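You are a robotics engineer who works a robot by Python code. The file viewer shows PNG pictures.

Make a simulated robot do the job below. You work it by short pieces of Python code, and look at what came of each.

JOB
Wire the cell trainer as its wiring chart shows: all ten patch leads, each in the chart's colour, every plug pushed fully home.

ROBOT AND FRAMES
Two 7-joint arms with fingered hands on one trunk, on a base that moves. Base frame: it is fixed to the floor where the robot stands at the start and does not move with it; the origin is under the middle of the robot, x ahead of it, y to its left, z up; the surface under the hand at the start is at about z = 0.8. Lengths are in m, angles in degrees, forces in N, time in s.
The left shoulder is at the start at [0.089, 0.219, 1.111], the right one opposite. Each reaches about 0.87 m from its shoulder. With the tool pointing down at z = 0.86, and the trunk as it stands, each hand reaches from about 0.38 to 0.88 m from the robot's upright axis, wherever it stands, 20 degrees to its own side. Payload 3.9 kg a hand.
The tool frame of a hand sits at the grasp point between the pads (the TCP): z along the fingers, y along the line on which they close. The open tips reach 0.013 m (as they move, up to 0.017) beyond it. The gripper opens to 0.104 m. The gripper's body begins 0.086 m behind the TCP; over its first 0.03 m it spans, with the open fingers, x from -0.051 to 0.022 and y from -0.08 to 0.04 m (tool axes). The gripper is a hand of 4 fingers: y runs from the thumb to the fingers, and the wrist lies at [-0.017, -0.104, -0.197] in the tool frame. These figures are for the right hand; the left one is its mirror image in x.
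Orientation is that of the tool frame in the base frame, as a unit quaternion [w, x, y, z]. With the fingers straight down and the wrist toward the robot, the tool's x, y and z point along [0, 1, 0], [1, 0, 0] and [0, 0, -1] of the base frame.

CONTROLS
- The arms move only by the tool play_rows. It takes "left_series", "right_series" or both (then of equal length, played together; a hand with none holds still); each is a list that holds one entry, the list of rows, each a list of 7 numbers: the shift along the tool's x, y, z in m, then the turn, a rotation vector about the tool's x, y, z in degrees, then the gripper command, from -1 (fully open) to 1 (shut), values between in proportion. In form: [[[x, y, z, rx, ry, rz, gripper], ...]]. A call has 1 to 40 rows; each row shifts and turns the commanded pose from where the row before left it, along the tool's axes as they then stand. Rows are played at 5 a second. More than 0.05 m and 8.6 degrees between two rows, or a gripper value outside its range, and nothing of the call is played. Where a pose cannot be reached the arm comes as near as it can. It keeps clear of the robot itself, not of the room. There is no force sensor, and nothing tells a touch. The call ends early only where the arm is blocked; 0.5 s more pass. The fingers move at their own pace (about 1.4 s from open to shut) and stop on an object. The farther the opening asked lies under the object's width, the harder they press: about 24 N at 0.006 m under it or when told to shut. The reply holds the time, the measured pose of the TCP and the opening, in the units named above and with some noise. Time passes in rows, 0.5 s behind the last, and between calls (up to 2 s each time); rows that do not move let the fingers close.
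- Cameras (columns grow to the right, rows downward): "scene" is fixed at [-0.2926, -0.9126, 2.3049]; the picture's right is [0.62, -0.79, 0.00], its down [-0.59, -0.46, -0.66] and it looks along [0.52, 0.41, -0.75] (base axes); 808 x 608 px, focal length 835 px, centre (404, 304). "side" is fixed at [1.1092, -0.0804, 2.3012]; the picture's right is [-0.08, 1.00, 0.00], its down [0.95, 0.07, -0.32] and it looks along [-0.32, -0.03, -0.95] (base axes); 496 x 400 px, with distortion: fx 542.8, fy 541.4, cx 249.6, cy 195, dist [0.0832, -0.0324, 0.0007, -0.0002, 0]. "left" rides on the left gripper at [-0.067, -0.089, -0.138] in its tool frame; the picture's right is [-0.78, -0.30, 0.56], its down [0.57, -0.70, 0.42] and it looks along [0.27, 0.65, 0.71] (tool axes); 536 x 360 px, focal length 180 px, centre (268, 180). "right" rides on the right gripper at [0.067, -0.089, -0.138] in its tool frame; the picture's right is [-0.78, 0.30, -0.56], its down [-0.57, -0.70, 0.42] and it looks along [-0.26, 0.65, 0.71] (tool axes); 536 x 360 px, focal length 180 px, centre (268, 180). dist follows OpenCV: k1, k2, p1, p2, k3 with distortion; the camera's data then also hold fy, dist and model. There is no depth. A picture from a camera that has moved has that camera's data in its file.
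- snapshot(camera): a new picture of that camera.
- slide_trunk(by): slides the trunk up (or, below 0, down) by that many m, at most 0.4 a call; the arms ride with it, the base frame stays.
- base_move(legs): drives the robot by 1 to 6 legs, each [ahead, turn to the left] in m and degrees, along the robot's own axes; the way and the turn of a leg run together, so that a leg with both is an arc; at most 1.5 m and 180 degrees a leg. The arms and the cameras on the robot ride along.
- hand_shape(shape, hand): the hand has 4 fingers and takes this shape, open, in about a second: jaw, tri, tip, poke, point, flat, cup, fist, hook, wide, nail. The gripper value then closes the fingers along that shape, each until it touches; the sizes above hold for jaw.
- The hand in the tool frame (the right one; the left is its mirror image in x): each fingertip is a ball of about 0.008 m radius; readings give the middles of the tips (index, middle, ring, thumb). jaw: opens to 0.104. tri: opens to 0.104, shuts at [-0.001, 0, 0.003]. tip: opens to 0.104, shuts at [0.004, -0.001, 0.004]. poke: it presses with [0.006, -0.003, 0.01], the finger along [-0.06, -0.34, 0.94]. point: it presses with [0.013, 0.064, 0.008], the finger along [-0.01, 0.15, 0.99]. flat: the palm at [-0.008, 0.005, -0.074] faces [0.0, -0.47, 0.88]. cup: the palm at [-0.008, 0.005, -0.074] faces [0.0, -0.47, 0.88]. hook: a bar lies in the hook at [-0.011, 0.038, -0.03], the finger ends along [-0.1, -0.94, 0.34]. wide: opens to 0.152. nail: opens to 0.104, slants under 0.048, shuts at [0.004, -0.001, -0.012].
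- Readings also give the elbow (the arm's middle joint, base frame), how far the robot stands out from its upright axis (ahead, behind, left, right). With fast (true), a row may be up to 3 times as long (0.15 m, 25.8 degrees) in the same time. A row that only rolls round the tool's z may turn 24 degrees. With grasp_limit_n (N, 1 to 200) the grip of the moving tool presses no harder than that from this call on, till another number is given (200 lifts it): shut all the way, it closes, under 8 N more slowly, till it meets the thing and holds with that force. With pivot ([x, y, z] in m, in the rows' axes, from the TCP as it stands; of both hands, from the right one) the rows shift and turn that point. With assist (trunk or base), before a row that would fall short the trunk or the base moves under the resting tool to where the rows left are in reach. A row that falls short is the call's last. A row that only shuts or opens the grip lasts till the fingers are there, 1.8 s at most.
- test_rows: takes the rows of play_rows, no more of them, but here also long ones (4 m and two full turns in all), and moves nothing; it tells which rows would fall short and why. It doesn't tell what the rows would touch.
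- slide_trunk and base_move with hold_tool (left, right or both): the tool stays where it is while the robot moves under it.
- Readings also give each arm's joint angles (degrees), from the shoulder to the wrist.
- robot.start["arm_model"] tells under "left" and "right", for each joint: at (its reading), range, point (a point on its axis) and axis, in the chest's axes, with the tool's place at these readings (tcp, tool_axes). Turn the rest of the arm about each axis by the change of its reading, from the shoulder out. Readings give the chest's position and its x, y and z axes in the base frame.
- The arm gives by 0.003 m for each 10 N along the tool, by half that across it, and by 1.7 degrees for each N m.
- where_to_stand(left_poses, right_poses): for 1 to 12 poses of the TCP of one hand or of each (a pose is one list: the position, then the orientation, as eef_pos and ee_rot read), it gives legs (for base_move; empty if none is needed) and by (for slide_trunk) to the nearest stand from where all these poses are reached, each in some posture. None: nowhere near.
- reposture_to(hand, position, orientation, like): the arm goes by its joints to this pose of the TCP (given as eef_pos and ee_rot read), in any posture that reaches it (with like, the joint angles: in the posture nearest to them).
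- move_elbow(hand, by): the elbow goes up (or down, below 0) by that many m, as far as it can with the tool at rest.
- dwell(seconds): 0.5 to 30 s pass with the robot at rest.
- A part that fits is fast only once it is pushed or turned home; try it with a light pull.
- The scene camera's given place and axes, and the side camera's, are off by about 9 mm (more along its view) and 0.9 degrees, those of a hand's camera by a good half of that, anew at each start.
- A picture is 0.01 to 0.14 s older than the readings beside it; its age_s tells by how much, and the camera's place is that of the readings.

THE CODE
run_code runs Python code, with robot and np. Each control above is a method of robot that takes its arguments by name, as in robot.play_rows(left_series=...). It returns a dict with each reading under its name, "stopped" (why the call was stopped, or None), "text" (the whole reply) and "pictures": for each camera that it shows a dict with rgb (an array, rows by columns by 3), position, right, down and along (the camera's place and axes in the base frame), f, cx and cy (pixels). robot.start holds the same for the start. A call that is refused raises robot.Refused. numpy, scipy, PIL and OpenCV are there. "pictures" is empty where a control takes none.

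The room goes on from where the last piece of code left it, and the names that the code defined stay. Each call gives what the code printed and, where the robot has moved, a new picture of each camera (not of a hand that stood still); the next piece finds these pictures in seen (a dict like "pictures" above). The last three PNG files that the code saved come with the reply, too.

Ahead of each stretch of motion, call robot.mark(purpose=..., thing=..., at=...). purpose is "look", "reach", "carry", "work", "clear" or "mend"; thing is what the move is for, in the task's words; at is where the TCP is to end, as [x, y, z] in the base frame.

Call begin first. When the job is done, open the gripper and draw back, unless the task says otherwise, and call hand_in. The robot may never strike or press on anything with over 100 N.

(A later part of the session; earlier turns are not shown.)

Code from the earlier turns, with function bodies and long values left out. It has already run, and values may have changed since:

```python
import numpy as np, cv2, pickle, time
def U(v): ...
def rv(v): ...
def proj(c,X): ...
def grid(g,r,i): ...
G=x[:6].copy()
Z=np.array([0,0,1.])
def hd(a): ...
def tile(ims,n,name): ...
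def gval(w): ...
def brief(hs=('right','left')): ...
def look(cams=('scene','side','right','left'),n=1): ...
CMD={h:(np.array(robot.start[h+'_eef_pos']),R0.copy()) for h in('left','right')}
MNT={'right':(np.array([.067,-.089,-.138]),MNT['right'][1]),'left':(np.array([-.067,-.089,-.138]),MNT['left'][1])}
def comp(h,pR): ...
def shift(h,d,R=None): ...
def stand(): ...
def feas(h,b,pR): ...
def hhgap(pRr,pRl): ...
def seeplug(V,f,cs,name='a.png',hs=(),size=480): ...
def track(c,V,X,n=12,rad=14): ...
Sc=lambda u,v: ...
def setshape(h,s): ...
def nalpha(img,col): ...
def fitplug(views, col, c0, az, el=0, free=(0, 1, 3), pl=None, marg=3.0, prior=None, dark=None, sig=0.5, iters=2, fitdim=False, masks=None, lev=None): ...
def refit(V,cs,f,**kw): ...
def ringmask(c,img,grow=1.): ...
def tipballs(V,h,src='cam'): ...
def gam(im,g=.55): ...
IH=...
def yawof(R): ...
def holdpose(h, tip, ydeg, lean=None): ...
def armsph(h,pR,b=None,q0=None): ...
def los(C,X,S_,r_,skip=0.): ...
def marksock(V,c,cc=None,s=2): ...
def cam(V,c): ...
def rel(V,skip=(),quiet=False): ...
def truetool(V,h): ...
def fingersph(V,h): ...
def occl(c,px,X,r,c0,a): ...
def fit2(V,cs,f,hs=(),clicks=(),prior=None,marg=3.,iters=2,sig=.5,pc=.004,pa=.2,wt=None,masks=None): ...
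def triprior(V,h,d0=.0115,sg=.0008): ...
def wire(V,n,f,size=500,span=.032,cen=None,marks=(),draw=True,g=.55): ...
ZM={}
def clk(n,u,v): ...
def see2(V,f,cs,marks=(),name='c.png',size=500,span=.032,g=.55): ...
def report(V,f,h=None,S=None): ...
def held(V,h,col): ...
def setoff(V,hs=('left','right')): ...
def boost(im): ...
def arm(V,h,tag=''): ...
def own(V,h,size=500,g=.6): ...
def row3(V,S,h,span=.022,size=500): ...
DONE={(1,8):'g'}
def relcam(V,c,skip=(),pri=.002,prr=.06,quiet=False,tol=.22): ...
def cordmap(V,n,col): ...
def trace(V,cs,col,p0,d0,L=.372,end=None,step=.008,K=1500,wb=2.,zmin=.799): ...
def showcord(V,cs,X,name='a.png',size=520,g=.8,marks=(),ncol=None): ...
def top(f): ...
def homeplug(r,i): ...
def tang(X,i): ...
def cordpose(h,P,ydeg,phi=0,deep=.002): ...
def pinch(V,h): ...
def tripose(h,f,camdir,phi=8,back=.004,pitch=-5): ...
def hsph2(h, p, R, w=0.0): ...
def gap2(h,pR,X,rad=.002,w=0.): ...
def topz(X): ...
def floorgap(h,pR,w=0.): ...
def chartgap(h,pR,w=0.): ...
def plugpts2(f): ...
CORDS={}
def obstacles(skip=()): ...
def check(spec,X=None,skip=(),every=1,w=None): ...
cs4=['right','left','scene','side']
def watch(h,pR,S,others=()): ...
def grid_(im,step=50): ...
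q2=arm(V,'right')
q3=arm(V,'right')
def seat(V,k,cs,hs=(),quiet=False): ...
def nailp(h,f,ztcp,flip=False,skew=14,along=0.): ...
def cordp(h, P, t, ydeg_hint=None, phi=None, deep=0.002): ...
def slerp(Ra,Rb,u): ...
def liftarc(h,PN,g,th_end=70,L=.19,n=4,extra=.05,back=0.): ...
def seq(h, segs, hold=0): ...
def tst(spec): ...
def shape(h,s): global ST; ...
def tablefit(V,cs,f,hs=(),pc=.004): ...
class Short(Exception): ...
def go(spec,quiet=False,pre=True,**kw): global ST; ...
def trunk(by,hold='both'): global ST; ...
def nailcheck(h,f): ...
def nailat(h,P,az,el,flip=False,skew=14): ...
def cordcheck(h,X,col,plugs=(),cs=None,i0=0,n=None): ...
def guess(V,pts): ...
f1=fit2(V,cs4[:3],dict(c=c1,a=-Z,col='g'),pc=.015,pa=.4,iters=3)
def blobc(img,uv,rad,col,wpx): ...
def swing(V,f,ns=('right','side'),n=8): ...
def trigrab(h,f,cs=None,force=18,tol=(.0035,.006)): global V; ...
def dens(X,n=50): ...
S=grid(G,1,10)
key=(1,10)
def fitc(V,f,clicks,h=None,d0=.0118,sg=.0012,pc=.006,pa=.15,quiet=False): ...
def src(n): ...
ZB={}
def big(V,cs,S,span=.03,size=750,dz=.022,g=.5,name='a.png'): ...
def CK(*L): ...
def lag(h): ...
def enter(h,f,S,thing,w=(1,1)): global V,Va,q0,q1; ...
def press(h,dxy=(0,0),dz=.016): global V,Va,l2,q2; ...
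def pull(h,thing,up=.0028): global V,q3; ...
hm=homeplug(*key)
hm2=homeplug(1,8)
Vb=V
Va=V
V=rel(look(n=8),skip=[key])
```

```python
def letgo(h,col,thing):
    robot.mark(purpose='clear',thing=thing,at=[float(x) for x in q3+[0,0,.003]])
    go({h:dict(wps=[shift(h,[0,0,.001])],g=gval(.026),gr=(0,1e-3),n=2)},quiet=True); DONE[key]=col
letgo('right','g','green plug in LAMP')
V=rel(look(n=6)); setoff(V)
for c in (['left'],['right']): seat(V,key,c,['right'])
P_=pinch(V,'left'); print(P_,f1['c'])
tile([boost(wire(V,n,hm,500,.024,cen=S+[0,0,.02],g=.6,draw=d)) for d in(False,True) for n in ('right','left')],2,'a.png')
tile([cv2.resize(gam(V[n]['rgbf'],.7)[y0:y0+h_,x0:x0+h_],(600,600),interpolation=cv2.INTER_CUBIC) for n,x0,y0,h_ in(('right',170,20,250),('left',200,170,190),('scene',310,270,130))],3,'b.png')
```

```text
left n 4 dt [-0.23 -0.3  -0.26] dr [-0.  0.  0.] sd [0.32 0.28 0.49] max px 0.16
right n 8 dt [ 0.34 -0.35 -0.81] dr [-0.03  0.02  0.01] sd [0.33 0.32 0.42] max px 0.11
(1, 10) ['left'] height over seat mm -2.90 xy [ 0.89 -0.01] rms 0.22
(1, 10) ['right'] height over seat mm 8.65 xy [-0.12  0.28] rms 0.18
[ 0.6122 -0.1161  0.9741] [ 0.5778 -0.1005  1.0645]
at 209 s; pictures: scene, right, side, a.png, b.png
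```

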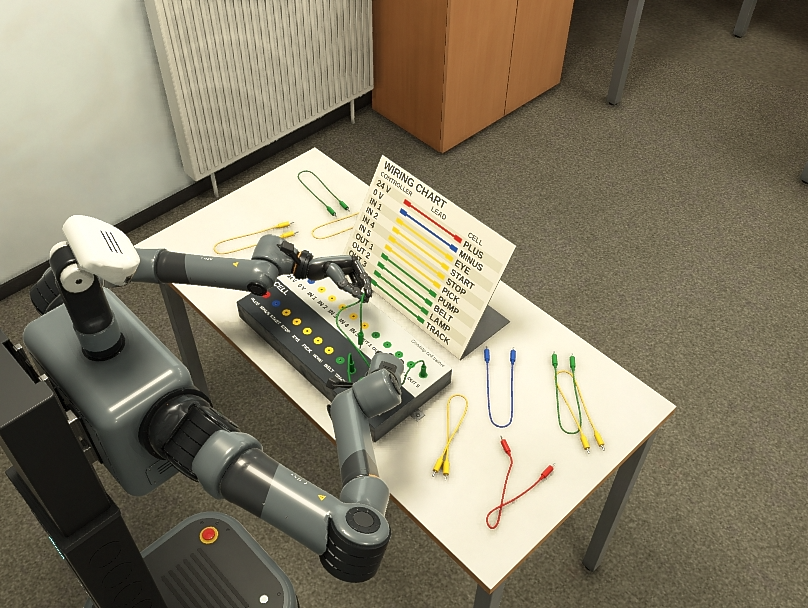

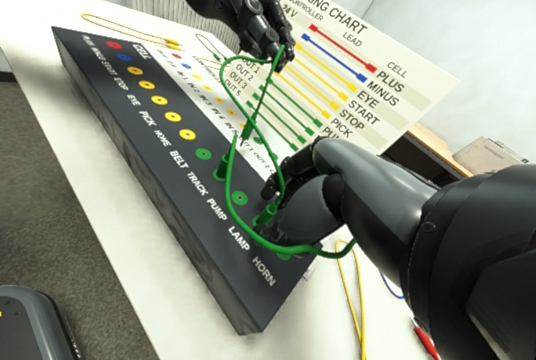

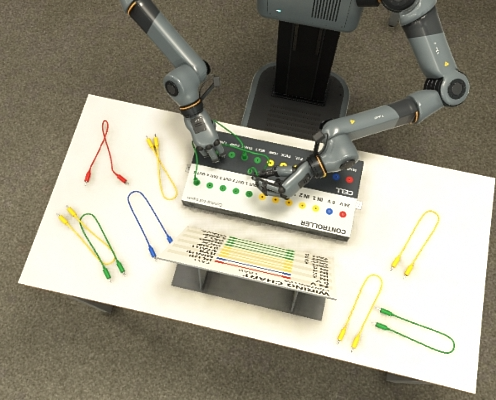

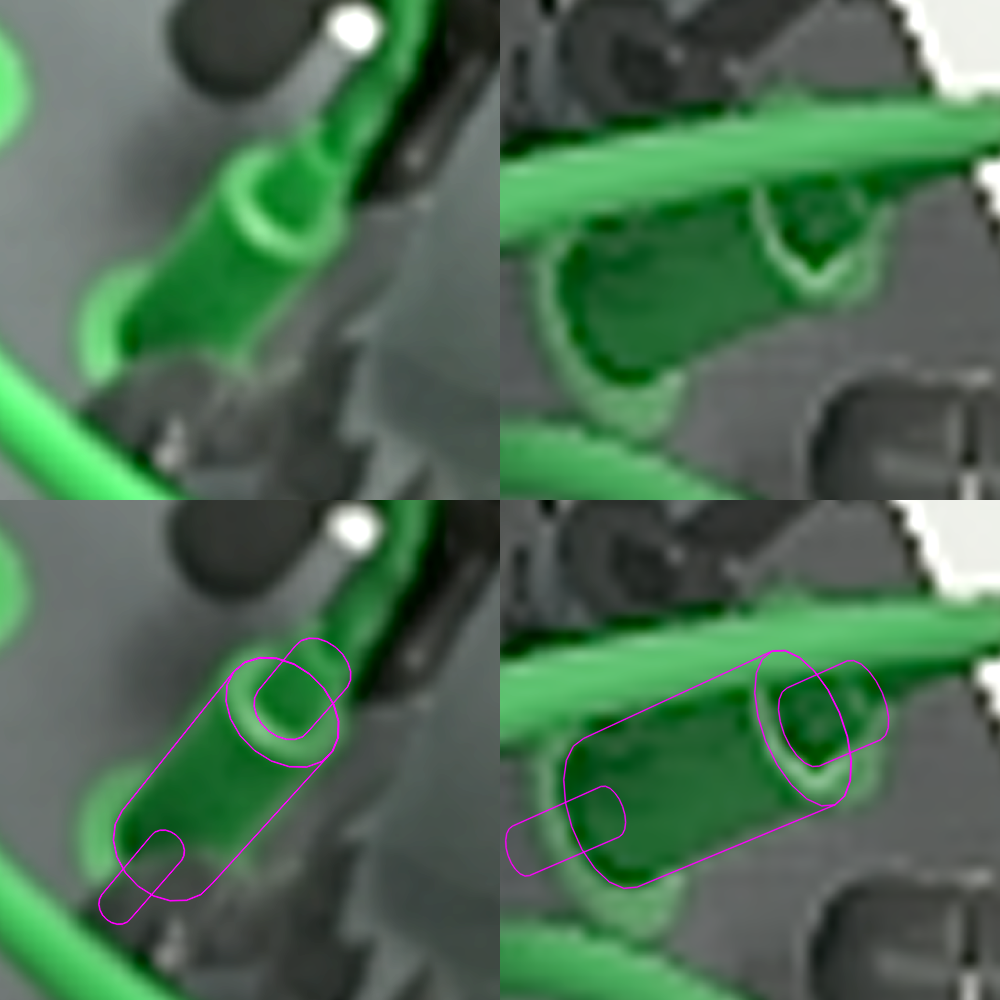

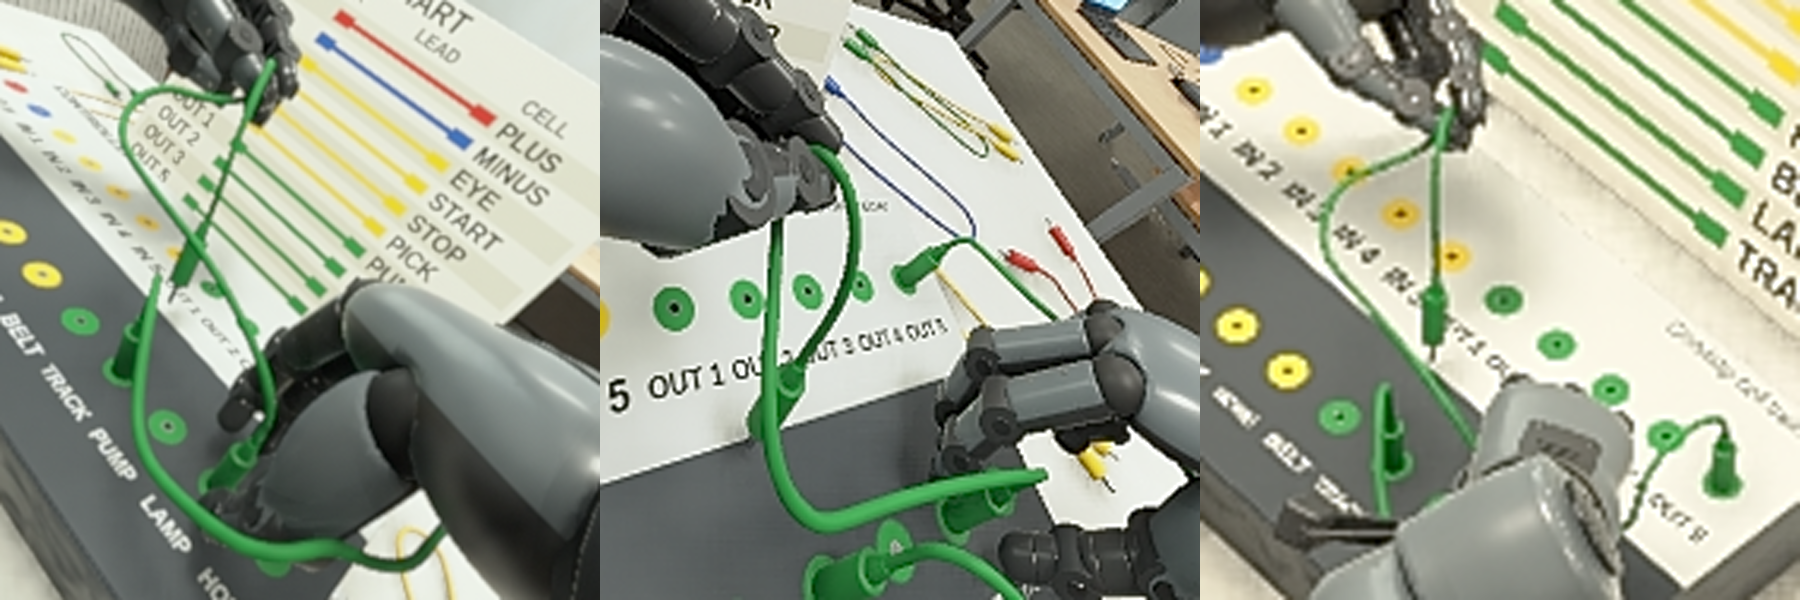

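```python
c1=guess(V,dict(right=(247,131),left=(254,297),scene=(361,339)))
f1=fit2(V,cs4,dict(c=c1,a=-Z,col='g'),pc=.01,pa=.4,iters=3); report(V,f1); print(f1['tip'])
XS=trace(V,cs4,'g',top(f1),-f1['a'],L=.104,end=P_,plugs=[f1],K=800)
XL=trace(V,cs4,'g',top(hm),Z,L=.256,end=P_,plugs=[f1],K=1200)
print(XS[::2].round(3)); print(XL[::2].round(3)); showcord(V,cs4,np.r_[XL,XS[::-1]],size=500,ncol=2); print(grid(G,0,9))
```

```text
[ 0.5689 -0.1388  0.8887] [[0.5, -0.1], [-0.16, 0.16], [-0.31, 0.22]]
c [ 0.5683 -0.138   0.8925] lean(deg x,y) [-12.9  -4.6] sd [0.31 0.32 0.24] rms 0.27
[ 0.5622 -0.1401  0.8662]
[[ 0.573 -0.136  0.913]
 [ 0.576 -0.135  0.929]
 [ 0.578 -0.132  0.945]
 [ 0.583 -0.128  0.959]
 [ 0.59  -0.125  0.973]
 [ 0.601 -0.118  0.983]
 [ 0.616 -0.113  0.983]]
[[ 0.5   -0.233  0.888]
 [ 0.502 -0.231  0.904]
 [ 0.504 -0.22   0.915]
 [ 0.508 -0.207  0.923]
 [ 0.512 -0.192  0.929]
 [ 0.517 -0.177  0.93 ]
 [ 0.522 -0.162  0.931]
 [ 0.526 -0.147  0.932]
 [ 0.531 -0.131  0.933]
 [ 0.533 -0.116  0.935]
 [ 0.538 -0.101  0.939]
 [ 0.548 -0.091  0.947]
 [ 0.562 -0.088  0.953]
 [ 0.576 -0.093  0.958]
 [ 0.589 -0.102  0.961]
 [ 0.601 -0.111  0.966]
 [ 0.61  -0.117  0.977]]
[ 0.6099 -0.2117  0.8531]
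at 209 s; pictures: a.png
```

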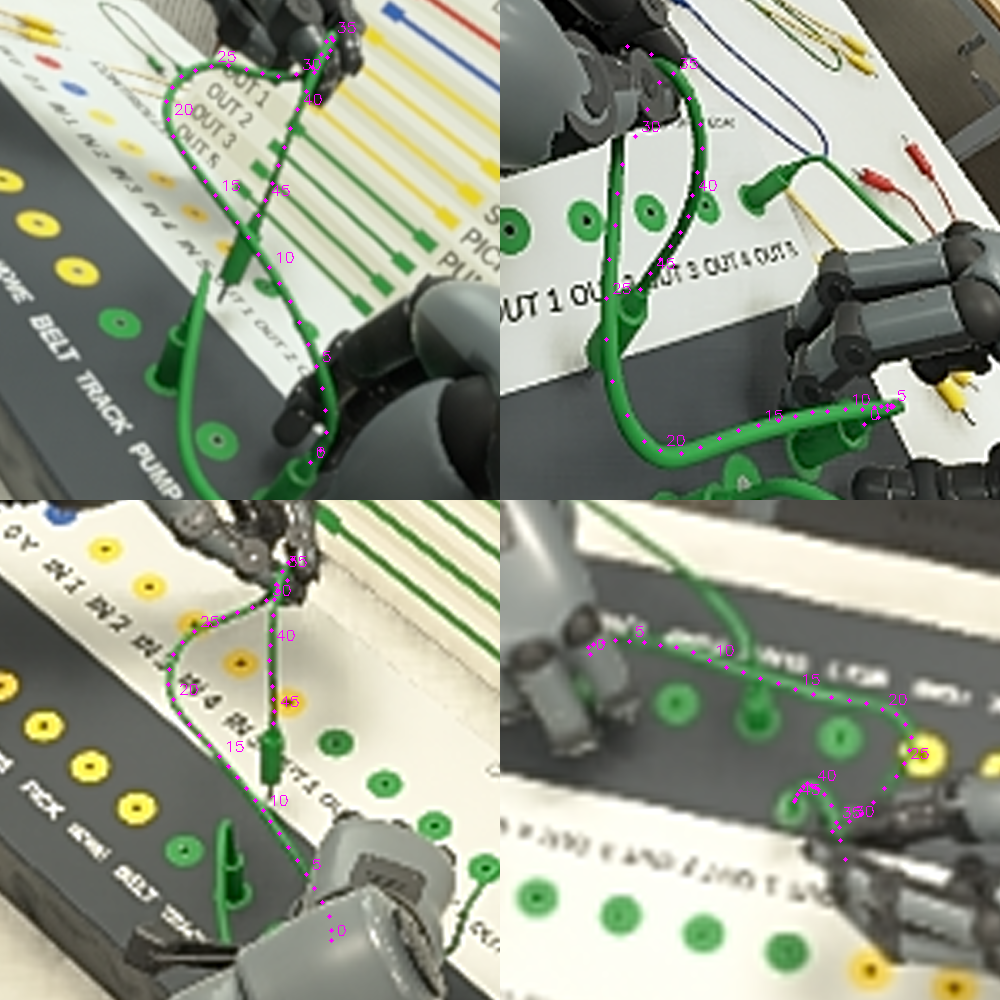

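```python
S=grid(G,0,9); key=(0,9)
dP=f1['c']-P_; print(dP)
for hr in(10,20,30):
  PRt=holdpose('right',S+[0,0,.005],hr); print('R',hr,PRt[0],feas('right',stand(),PRt),gap2('right',PRt,obstacles(()),.006),gap2('right',PRt,CORDS['11-8']),chartgap('right',PRt))
  for hl,ph,P in((-14,72,[.654,-.175,.975]),(-5,72,[.65,-.16,.975]),(5,75,[.65,-.16,.97]),(-14,80,[.654,-.165,.965]),(-25,75,[.66,-.165,.97])):
    H=cordpose('left',np.array(P),hl,ph,deep=.004); print('   ',hl,ph,hhgap(PRt,H),chartgap('left',H),floorgap('left',H),feas('left',stand(),H) is not None,watch('left',H,S+[0,0,.006],[('right',PRt)]))
```

```text
[-0.0439 -0.0219 -0.0816]
R 10 [ 0.6075 -0.2121  0.8922] [ 23.6681  48.4191 -31.1148 116.2551  41.4557 -57.8588  35.7814] (37.3, (29, 5)) (30.9, (29, 2)) 126.0
    -14 72 (0.02, (4, 5)) 112.0 89.4 True az 98 el 53 d 0.28 depth 0.23 px [251. 296.] own 0.012 other (0.007, 9)
    -5 72 (0.031, (4, 5)) 122.9 89.4 True az 105 el 52 d 0.28 depth 0.24 px [256. 297.] own 0.013 other (0.009, 9)
    5 75 (0.027, (4, 5)) 125.7 82.3 True az 112 el 52 d 0.27 depth 0.22 px [251. 305.] own 0.016 other (0.01, 9)
    -14 80 (0.028, (3, 5)) 104.3 69.6 True az 96 el 46 d 0.27 depth 0.23 px [248. 294.] own 0.011 other (0.01, 9)
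    -25 75 (0.034, (3, 5)) 94.5 82.3 True az 86 el 48 d 0.28 depth 0.24 px [257. 288.] own 0.009 other (0.008, 9)
R 20 [ 0.6076 -0.2126  0.8922] [ 24.6838  47.8746 -27.9049 113.2815  53.8927 -57.6659  20.0133] (40.0, (29, 5)) (34.8, (29, 2)) 121.5
    -14 72 (0.017, (4, 5)) 112.0 89.4 True az 98 el 53 d 0.28 depth 0.23 px [251. 296.] own 0.012 other (0.005, 9)
    -5 72 (0.028, (4, 5)) 122.9 89.4 True az 105 el 52 d 0.28 depth 0.24 px [256. 297.] own 0.013 other (0.007, 9)
    5 75 (0.025, (4, 5)) 125.7 82.3 True az 112 el 52 d 0.27 depth 0.22 px [251. 305.] own 0.016 other (0.008, 9)
    -14 80 (0.024, (3, 5)) 104.3 69.6 True az 96 el 46 d 0.27 depth 0.23 px [248. 294.] own 0.011 other (0.008, 9)
    -25 75 (0.031, (3, 5)) 94.5 82.3 True az 86 el 48 d 0.28 depth 0.24 px [257. 288.] own 0.009 other (0.006, 9)
R 30 [ 0.6078 -0.2129  0.8922] [ 26.8776  46.9933 -25.5445 109.0301  65.9021 -59.9527   4.7102] (44.0, (29, 5)) (31.8, (6, 6)) 118.0
    -14 72 (0.015, (4, 5)) 112.0 89.4 True az 98 el 53 d 0.28 depth 0.23 px [251. 296.] own 0.012 other (0.004, 9)
    -5 72 (0.026, (4, 5)) 122.9 89.4 True az 105 el 52 d 0.28 depth 0.24 px [256. 297.] own 0.013 other (0.005, 9)
    5 75 (0.022, (4, 5)) 125.7 82.3 True az 112 el 52 d 0.27 depth 0.22 px [251. 305.] own 0.016 other (0.007, 9)
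    -14 80 (0.021, (3, 5)) 104.3 69.6 True az 96 el 46 d 0.27 depth 0.23 px [248. 294.] own 0.011 other (0.007, 9)
    -25 75 (0.028, (3, 5)) 94.5 82.3 True az 86 el 48 d 0.28 depth 0.24 px [257. 288.] own 0.009 other (0.006, 9)
at 209 s; pictures: none, as the robot has not moved
```

```python
def camae(h,pR,S):
    d=pR[0]+pR[1]@MNT[h][0]-S; return np.degrees(np.arctan2(d[1],d[0])),np.degrees(np.arcsin(d[2]/np.linalg.norm(d)))
def scanhold(B,A,PA,S,dmax=.08,hs=range(-40,21,10),phs=(60,70,80,88),n=8,gmin=.014):
    out=[]; T_=S+[0,0,.0537]; aA=camae(A,PA,S)[0]; sg=1 if B=='left' else -1; aa,ra=hsph2(A,*PA,.004); O=obstacles(())
    for az in range(10,130,15):
        for el in(20,30,40,50):
            P=T_+dmax*(hd(sg*az)*np.cos(np.radians(el))+Z*np.sin(np.radians(el)))
            for hl in hs:
                for ph in phs:
                    H=cordpose(B,P,sg*hl,ph,deep=.004); g=hhgap(*( (PA,H) if A=='right' else (H,PA)))[0]
                    if g<gmin: continue
                    a_,e_=camae(B,H,S); C=H[0]+H[1]@MNT[B][0]; b,rb=hsph2(B,*H); l=min(los(C,S+[0,0,.004],b[:-2],rb[:-2])[0],los(C,S+[0,0,.004],aa,ra)[0]); da=abs((a_-aA+180)%360-180)
                    y=(H[1]@MNT[B][1]).T@(S-C); uv=y[:2]/y[2]*180+[268,180]
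                    if l<.003 or uv[1]>335 or floorgap(B,H)<25 or chartgap(B,H)<25 or gap2(B,H,O,.006)[0]<15: continue
                    out.append((e_+max(0,70-da)*.7-min(g,.03)*300,P.round(3).tolist(),sg*hl,ph,g,round(da),round(e_),l,H))
    out.sort(key=lambda t:t[0]); k=0
    for o in out:
        if feas(B,stand(),o[-1]) is not None:
            print(o[1:-1]); k+=1
            if k>=n: break
PRt=holdpose('right',S+[0,0,.005],15)
scanhold('left','right',PRt,S,phs=(60,70,80))
```

```text
([0.667, -0.163, 0.934], -40, 80, 0.03, 105, 39, 0.003)
([0.636, -0.141, 0.934], -10, 80, 0.038, 75, 39, 0.003)
([0.653, -0.15, 0.934], -20, 80, 0.034, 86, 40, 0.005)
([0.653, -0.15, 0.934], -10, 80, 0.032, 79, 41, 0.01)
([0.667, -0.163, 0.934], -30, 80, 0.027, 98, 40, 0.008)
([0.636, -0.141, 0.934], 0, 80, 0.041, 68, 40, 0.008)
([0.65, -0.155, 0.947], -20, 80, 0.033, 85, 42, 0.004)
([0.653, -0.15, 0.934], 0, 80, 0.028, 72, 42, 0.014)
at 209 s; pictures: none, as the robot has not moved
```

```python
Hh=cordpose('left',np.array([.654,-.178,1.003]),-14,72,deep=.004)
fp=dict(f1,c=f1['c']+(Hh[0]-CMD['left'][0]))
PG_=tripose('right',fp,hd(105),phi=15,back=.005,pitch=-5); R_=PG_[1]; print(fp['c'],yawof(R_),PG_[0])
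pre=(PG_[0]-hd(105)*.04+Z*.012,R_); pr,Rr=CMD['right']
spec={'right':dict(wps=[(pr+[0,-.008,.028],Rr,.014),(pr+[.02,-.022,.062],slerp(Rr,R_,.4)),pre],v=.025,g=gval(.030),gr=(.4,.401)),'left':dict(wps=[Hh],v=.012,ramp=4)}
check(spec,np.r_[XL],every=1); print(hhgap(PG_,Hh))
```

```text
[ 0.6103 -0.204   0.9205] 13.751707493994473 [ 0.612  -0.2033  0.9291]
 0 hh  121 | r [ 0.498 -0.235  0.881] floor 13.7 chart 208 plugs 6.7 cord (11.5, (9, 0)) laid (5.2, (4, 25)) | l [ 0.613 -0.114  0.977] floor 90.0 chart 155 plugs 121.4 cord (-5.1, (0, 31)) laid (110.6, (2, 47))
 1 hh  118 | r [ 0.498 -0.237  0.89 ] floor 22.9 chart 212 plugs 6.0 cord (8.8, (10, 3)) laid (7.9, (3, 24)) | l [ 0.615 -0.118  0.978] floor 91.7 chart 154 plugs 122.6 cord (-6.1, (0, 32)) laid (111.3, (2, 47))
 2 hh  115 | r [ 0.498 -0.242  0.905] floor 37.8 chart 219 plugs 13.0 cord (2.5, (9, 3)) laid (12.7, (2, 24)) | l [ 0.62  -0.125  0.981] floor 94.6 chart 150 plugs 124.6 cord (-2.4, (1, 32)) laid (113.0, (2, 47))
 3 hh  109 | r [ 0.506 -0.251  0.929] floor 62.8 chart 221 plugs 34.6 cord (18.4, (9, 4)) laid (26.7, (31, 9)) | l [ 0.626 -0.134  0.985] floor 98.7 chart 146 plugs 128.2 cord (2.2, (1, 32)) laid (116.3, (2, 47))
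 4 hh   97 | r [ 0.521 -0.256  0.941] floor 74.0 chart 210 plugs 46.1 cord (36.3, (0, 2)) laid (26.7, (18, 8)) | l [ 0.633 -0.145  0.99 ] floor 103.4 chart 141 plugs 133.4 cord (8.2, (3, 32)) laid (121.3, (2, 47))
 5 hh   82 | r [ 0.54  -0.256  0.941] floor 73.3 chart 192 plugs 49.1 cord (38.4, (0, 3)) laid (24.1, (18, 6)) | l [ 0.64  -0.156  0.995] floor 108.1 chart 136 plugs 139.6 cord (15.4, (4, 32)) laid (127.6, (2, 47))
 6 hh   66 | r [ 0.563 -0.254  0.941] floor 72.5 chart 170 plugs 44.0 cord (48.4, (0, 3)) laid (26.0, (18, 4)) | l [ 0.646 -0.166  0.999] floor 112.1 chart 131 plugs 145.9 cord (22.1, (5, 32)) laid (133.8, (3, 47))
 7 hh   51 | r [ 0.591 -0.25   0.941] floor 71.6 chart 145 plugs 46.5 cord (64.6, (2, 4)) laid (30.4, (0, 6)) | l [ 0.65  -0.173  1.002] floor 115.1 chart 128 plugs 150.7 cord (27.3, (5, 32)) laid (138.3, (3, 47))
 8 hh   36 | r [ 0.614 -0.244  0.941] floor 70.9 chart 125 plugs 54.6 cord (79.5, (2, 5)) laid (37.4, (0, 4)) | l [ 0.653 -0.177  1.003] floor 116.8 chart 126 plugs 150.8 cord (30.3, (6, 32)) laid (141.0, (4, 47))
 9 hh   31 | r [ 0.622 -0.242  0.941] floor 70.6 chart 117 plugs 55.7 cord (85.4, (2, 5)) laid (41.4, (0, 4)) | l [ 0.654 -0.178  1.004] floor 117.4 chart 126 plugs 150.7 cord (31.3, (6, 32)) laid (141.9, (4, 47))
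10 rows: every row is in reach
(0.006, (4, 0))
at 209 s; pictures: scene, side
```

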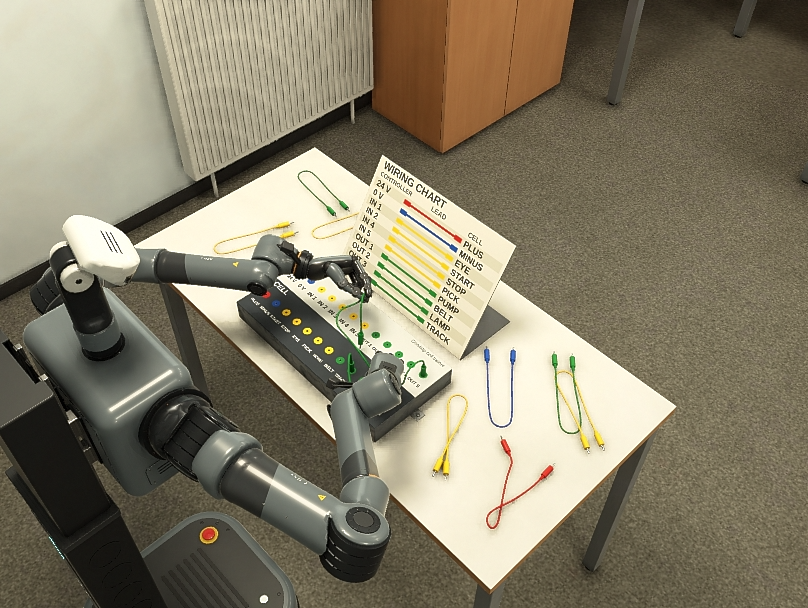

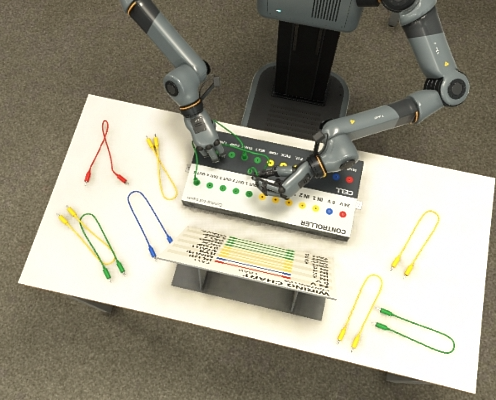

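```python
for hl in(-14,0,15):
    Rz=rv([0,0,hl+14]); d=Rz@dP; cP=np.array([.61,-.203,.922]); Hh=cordpose('left',cP-d,hl,72,deep=.004); fp=dict(f1,c=cP,a=Rz@f1['a'])
    for cd in(90,105,120):
        for ph in(15,24):
            q=tripose('right',fp,hd(cd),phi=ph,back=.005,pitch=-5); print(hl,cd,ph,(cP-d).round(3),hhgap(q,Hh),feas('left',stand(),Hh) is not None,feas('right',stand(),q) is not None)
```

```text
-14 90 15 [ 0.654 -0.181  1.004] (0.005, (23, 5)) True True
-14 90 24 [ 0.654 -0.181  1.004] (0.015, (4, 0)) True True
-14 105 15 [ 0.654 -0.181  1.004] (0.002, (23, 5)) True True
-14 105 24 [ 0.654 -0.181  1.004] (0.009, (4, 0)) True True
-14 120 15 [ 0.654 -0.181  1.004] (-0.001, (23, 5)) True True
-14 120 24 [ 0.654 -0.181  1.004] (0.005, (4, 0)) True True
0 90 15 [ 0.647 -0.171  1.004] (0.007, (23, 5)) True True
0 90 24 [ 0.647 -0.171  1.004] (0.019, (23, 5)) True True
0 105 15 [ 0.647 -0.171  1.004] (0.005, (23, 5)) True True
0 105 24 [ 0.647 -0.171  1.004] (0.014, (4, 0)) True True
0 120 15 [ 0.647 -0.171  1.004] (0.002, (23, 5)) True True
0 120 24 [ 0.647 -0.171  1.004] (0.009, (4, 0)) True True
15 90 15 [ 0.638 -0.163  1.004] (0.009, (23, 5)) True True
15 90 24 [ 0.638 -0.163  1.004] (0.021, (23, 5)) True True
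15 105 15 [ 0.638 -0.163  1.004] (0.007, (23, 5)) True True
15 105 24 [ 0.638 -0.163  1.004] (0.019, (23, 5)) True True
15 120 15 [ 0.638 -0.163  1.004] (0.005, (23, 5)) True True
15 120 24 [ 0.638 -0.163  1.004] (0.014, (4, 0)) True True
at 209 s; pictures: none, as the robot has not moved
```

```python
hl=5; Rz=rv([0,0,hl+14]); d=Rz@dP; cP=np.array([.61,-.203,.922]); Hh=cordpose('left',cP-d,hl,72,deep=.004); fp=dict(f1,c=cP,a=Rz@f1['a'])
PG_=tripose('right',fp,hd(97),phi=24,back=.005,pitch=-5); R_=PG_[1]
pre=(PG_[0]-hd(97)*.036+Z*.010,R_); pr,Rr=CMD['right']
spec={'right':dict(wps=[(pr+[.003,-.008,.028],Rr,.014),(pr+[.02,-.022,.062],slerp(Rr,R_,.4)),pre],v=.025,g=gval(.030),gr=(.4,.401)),'left':dict(wps=[Hh],v=.012,ramp=4)}
tst(spec)
robot.mark(purpose='reach',thing='green plug for OUT 3',at=[float(x) for x in PG_[0]])
go(spec)
V=rel(look(n=2),quiet=True); setoff(V)
f1=fit2(V,cs4,fp,hs=['right'],pc=.012,pa=.4,iters=4); report(V,f1); see2(V,f1,cs4,span=.045,g=.7,size=380)
```

```text
9 rows, hands apart 0.052 : every row is in reach
9 rows, clock 211.7
  right [ 0.615  -0.2366  0.9424] err [-0.8  1.4  1.7] w 0.0291 q [54, 68, -54, 110, 74, -57, 46]
  left [ 0.645  -0.1697  1.0044] err [ 0.6 -1.3 -0.1] w 0.0 q [26, 18, -38, 107, 7, -40, 103]
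c [ 0.6107 -0.2044  0.9192] lean(deg x,y) [-11.4  -6.9] sd [0.31 0.27 0.35] rms 0.25
at 212 s; pictures: scene, right, left, side, c.png
```

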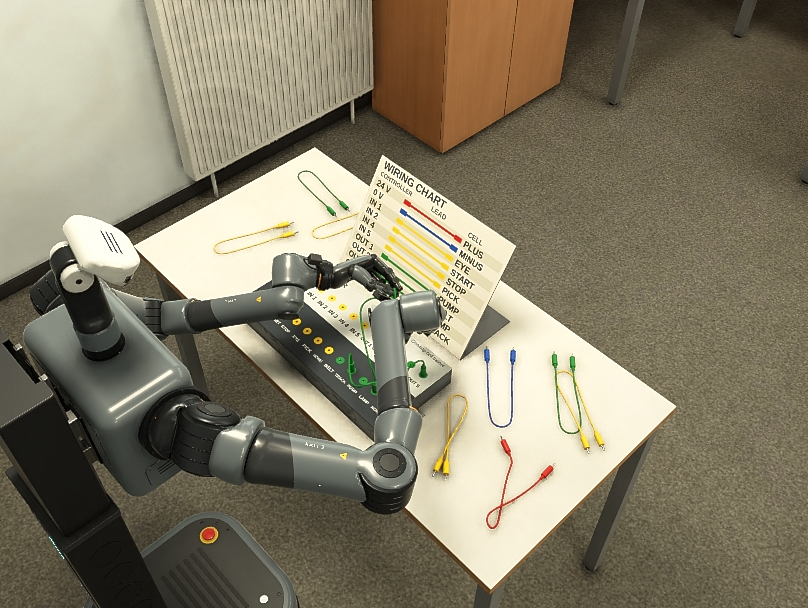

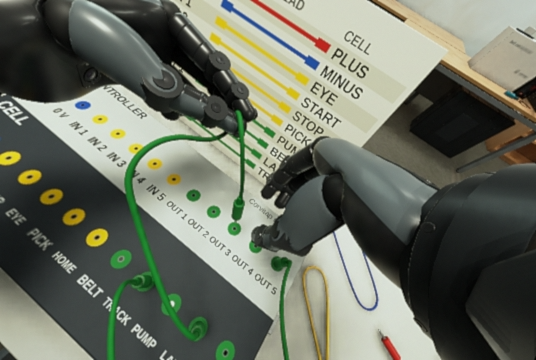

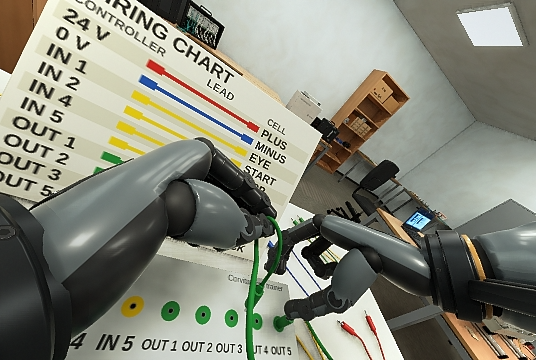

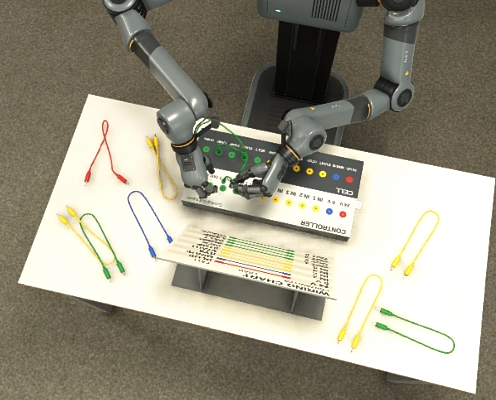

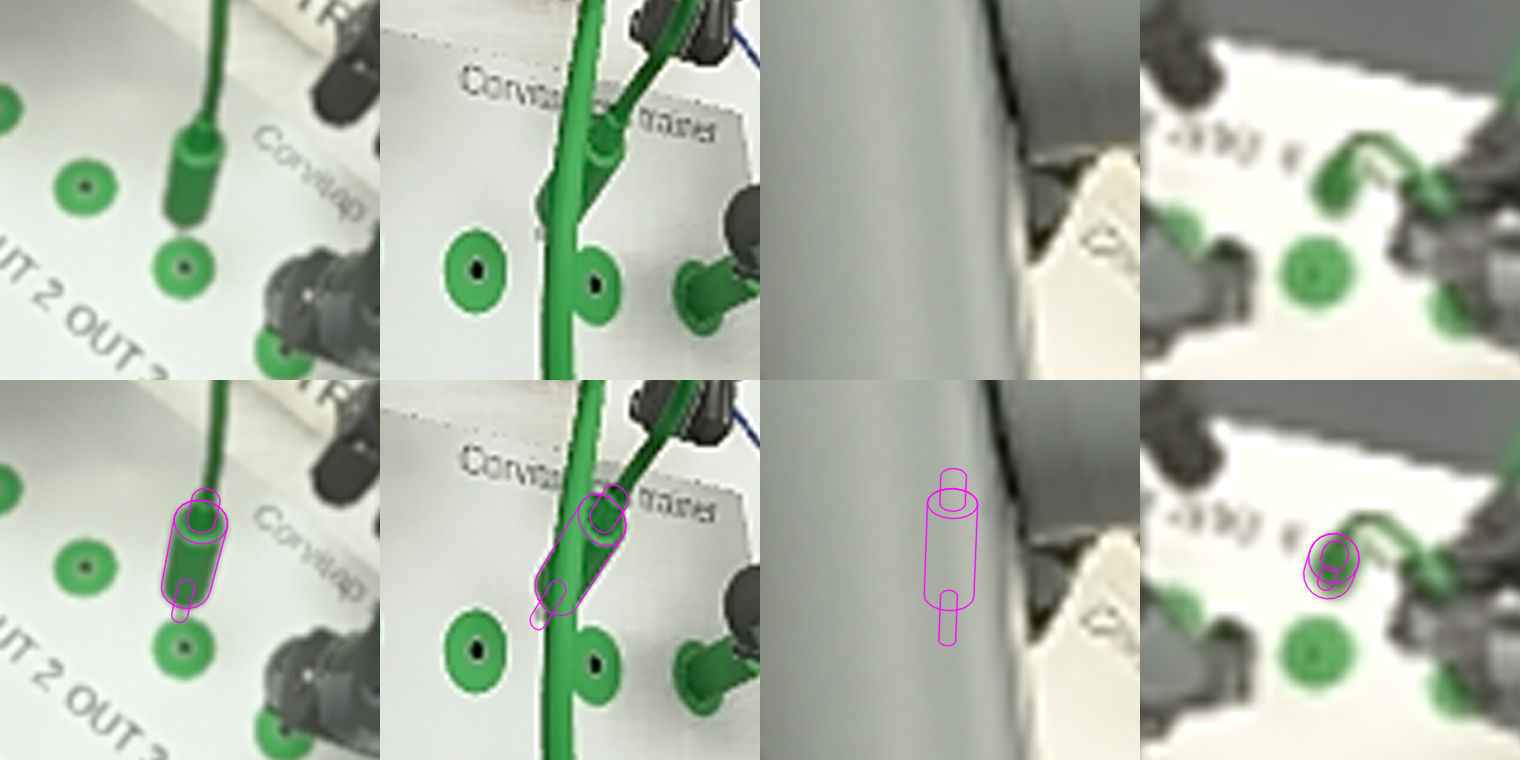

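```python
PG_=tripose('right',f1,hd(97),phi=23,back=.005,pitch=-5); print(hhgap(PG_,CMD['left']))
go({'right':dict(wps=[comp('right',PG_)],v=.012)})
f1,ok,e,al=trigrab('right',f1,cs=['right','left','side'])
```

```text
(0.022, (23, 5))
4 rows, clock 213.8
  right [ 0.6118 -0.2054  0.9254] err [ 0.3  0.5 -0.7] w 0.0291 q [54, 65, -56, 111, 69, -58, 52]
c [ 0.6131 -0.2083  0.9185] lean(deg x,y) [-13.7  -7. ] sd [0.45 0.38 0.4 ] rms 0.25
   in hand c [-4.8  1.   6.5] a [-0.381 -0.126  0.916] tips along [-10.1  -2.3  -2.3] dist [23.8 22.9 25.8]
axis off centre mm [-2.6  1.4] tips along -3.1
closed [[6.7, 6.7, 4.1], [-10.5, 8.4, 3.7], [1.0, -13.5, 3.0]]
at 215 s; pictures: scene, right, side, c.png
```

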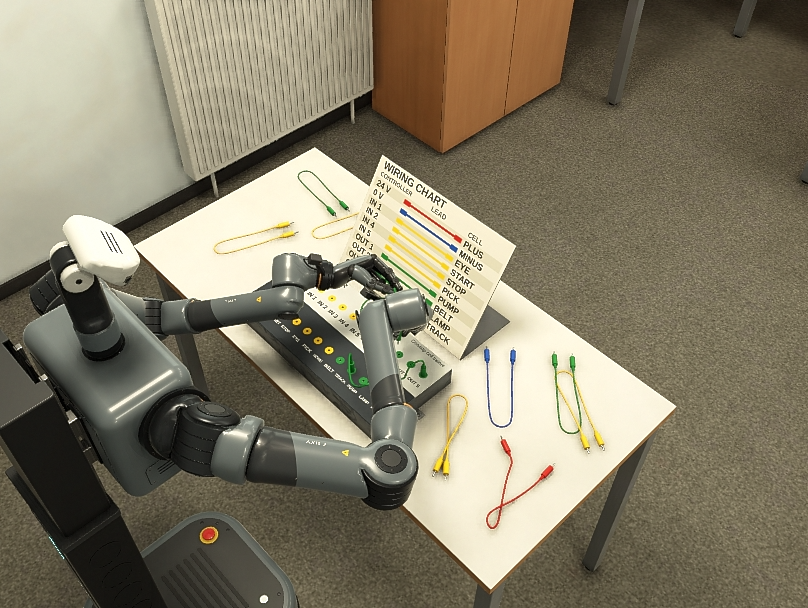

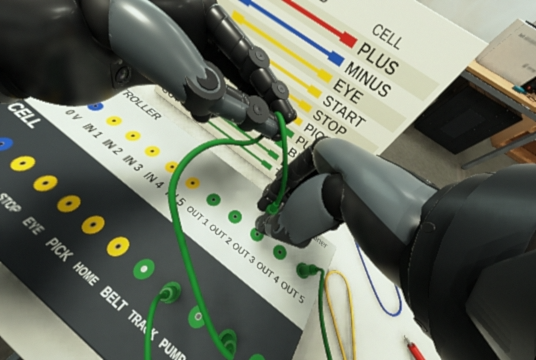

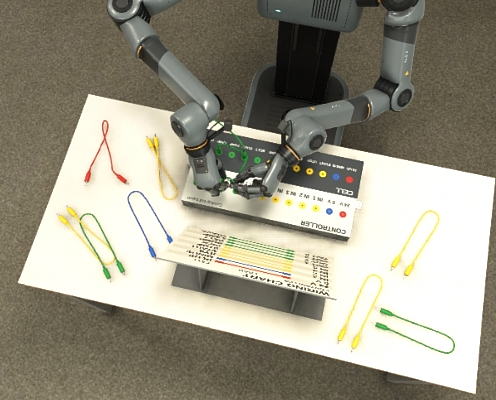

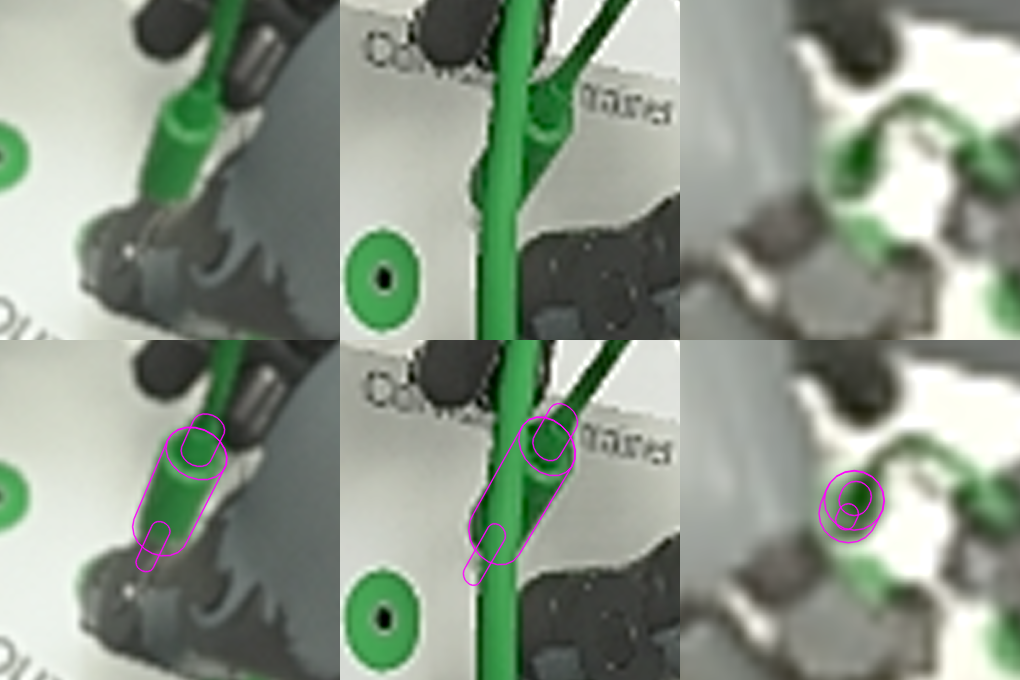

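```python
IH['right']=(np.array([-.0018,.0005,.0066]),U([-.19,-.13,.97]))
PRt=holdpose('right',S+[0,0,.006],12)
for hl,ph,P in((-12,75,[.65,-.155,.945]),(-12,65,[.65,-.155,.945]),(-5,65,[.645,-.15,.94]),(-20,70,[.655,-.158,.94]),(-10,60,[.65,-.15,.935]),(0,70,[.645,-.148,.935])):
    H=cordpose('left',np.array(P),hl,ph,deep=.004); print(hl,ph,np.linalg.norm(P-S-[0,0,.0547]).round(3),hhgap(PRt,H),floorgap('left',H),feas('left',stand(),H) is not None,watch('left',H,S+[0,0,.004],[('right',PRt)]))
```

```text
-12 75 0.079 (0.03, (2, 5)) 57.3 True az 99 el 45 d 0.27 depth 0.23 px [268. 282.] own 0.008 other (0.012, 9)
-12 65 0.079 (0.03, (2, 5)) 64.5 True az 101 el 50 d 0.27 depth 0.23 px [282. 277.] own 0.012 other (0.01, 9)
-5 65 0.078 (0.032, (2, 5)) 59.5 True az 107 el 50 d 0.26 depth 0.23 px [285. 277.] own 0.013 other (0.011, 9)
-20 70 0.077 (0.028, (2, 5)) 55.8 True az 93 el 46 d 0.27 depth 0.23 px [278. 275.] own 0.009 other (0.01, 9)
-10 60 0.078 (0.032, (2, 0)) 58.3 True az 104 el 51 d 0.26 depth 0.23 px [295. 272.] own 0.016 other (0.01, 9)
0 70 0.078 (0.032, (2, 5)) 50.8 True az 110 el 47 d 0.26 depth 0.22 px [281. 283.] own 0.013 other (0.013, 9)
at 215 s; pictures: none, as the robot has not moved
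```

```python
H=cordpose('left',np.array([.655,-.158,.94]),-18,71,deep=.004); setoff(V)
spec={'right':dict(wps=[(PRt[0]+[0,0,.008],slerp(CMD['right'][1],PRt[1],.8)),comp('right',PRt)+(.008,)],v=.012),'left':dict(wps=[H],v=.015)}
tst(spec)
robot.mark(purpose='carry',thing='green plug over OUT 3',at=[float(x) for x in PRt[0]])
go(spec)
V=rel(look(n=6),skip=[key]); arm(V,'right'); big(V,['right','left'],S)
see2(V,held(V,'right','g'),['right','left'],marks=[S],span=.03,size=400)
```

```text
6 rows, hands apart 0.024 : every row is in reach
6 rows, clock 217.7
  right [ 0.6081 -0.2109  0.8934] err [1.  0.8 0.6] w 0.0 q [43, 68, -57, 117, 48, -42, 51]
  left [ 0.6553 -0.1597  0.9403] err [ 0.4 -1.4 -0.6] w 0.0 q [50, 44, -63, 96, 69, -9, 74]
left n 2 dt [-0.76  0.35 -0.37] dr [ 0.  0. -0.] sd [0.24 0.33 0.72] max px 0.02
right n 14 dt [ 0.11  0.72 -0.7 ] dr [0.03 0.06 0.05] sd [0.21 0.13 0.15] max px 0.19
 right true [ 0.6082 -0.2113  0.8939] minus cmd mm [1.14 0.49 1.07] deg [-0.36 -0.2  -0.1 ] tips [[7.0, 1.2, 2.1], [-11.0, 11.2, 6.0], [2.0, -6.0, 2.3]]
at 218 s; pictures: scene, right, left, side, a.png, c.png
```

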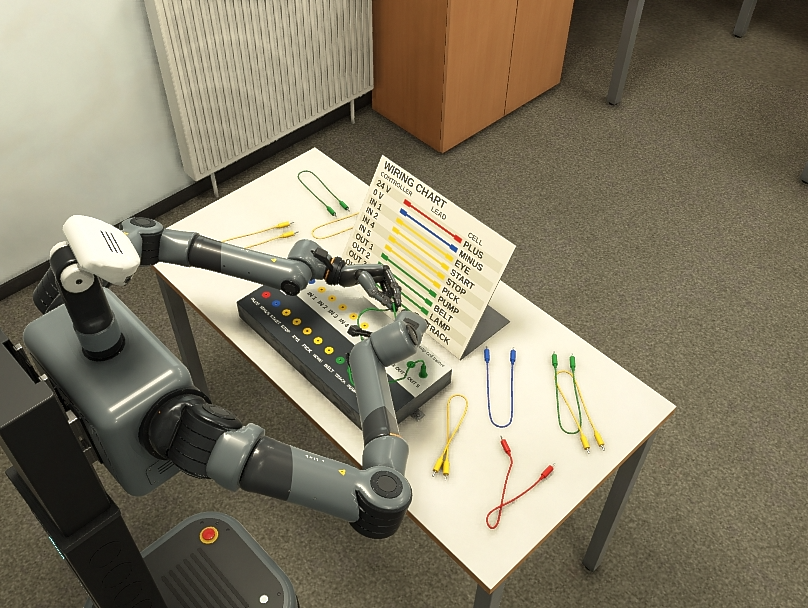

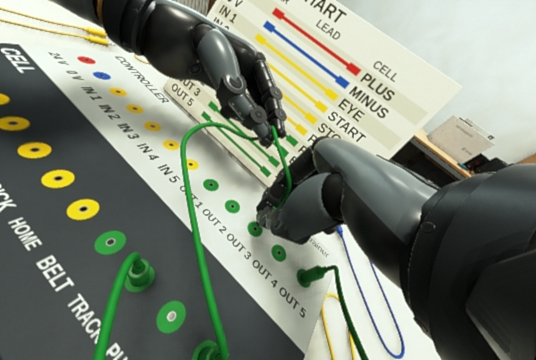

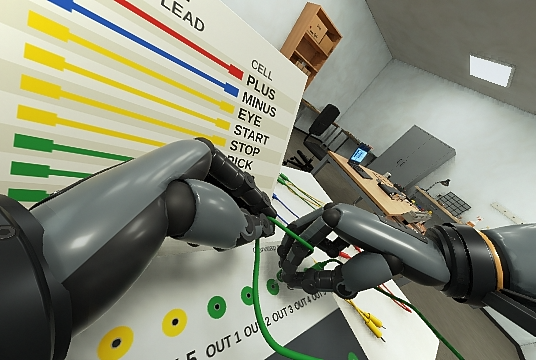

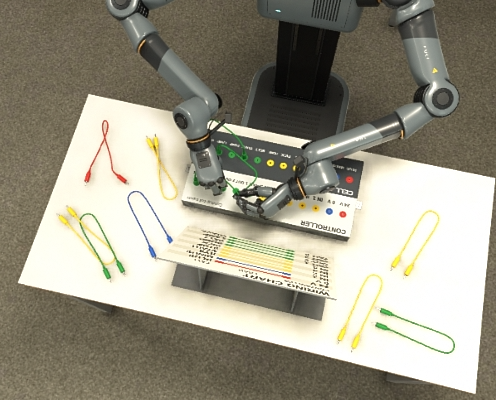

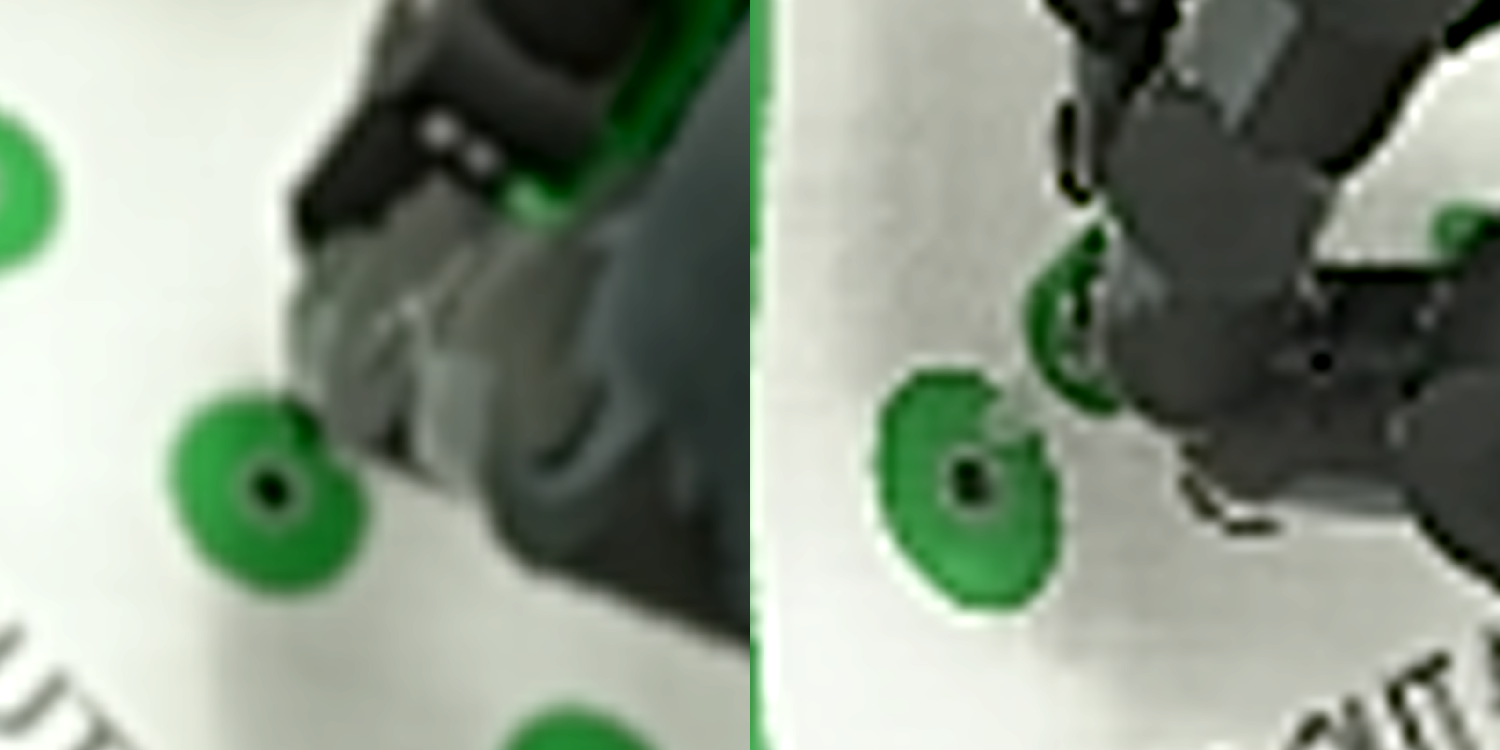

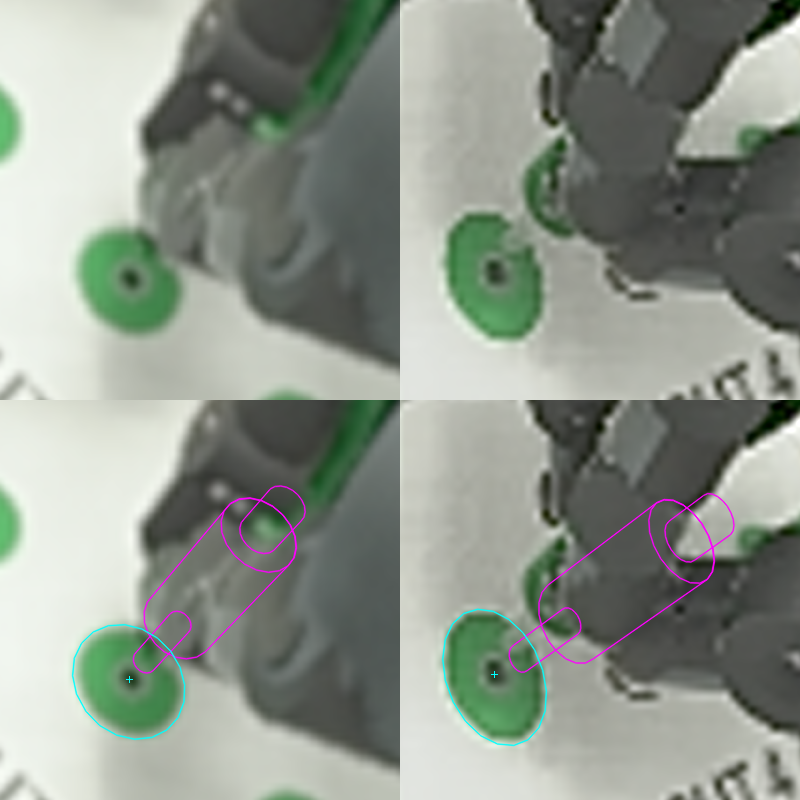

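```python
V=rel(look(n=6),skip=[key],quiet=True); brief(['right'])
cen=truetool(V,'right')[0]
tile([boost(wire(V,n,None,700,.05,cen=cen,draw=False,g=.5)) for n in cs4],2,'a.png')
for n in cs4: ZB[n]=ZM[n].copy()
```

```text
right pos [ 0.6081 -0.2109  0.8934] err mm [1.  0.8 0.6] deg [-0.23 -0.09 -0.01] w 0.0 q [43.4, 67.9, -56.7, 117.1, 47.7, -42.4, 51.1] el [ 0.2  -0.49  1.09]
   tips [[0.007, 0.0012, 0.0021], [-0.011, 0.0112, 0.006], [-0.0304, -0.005, -0.0641], [0.002, -0.006, 0.0023]]
clock 217.7 chest [0.0375, 0.0023, 1.1562] base [0.0385, 0.0021, -8.2]
at 218 s; pictures: a.png
```

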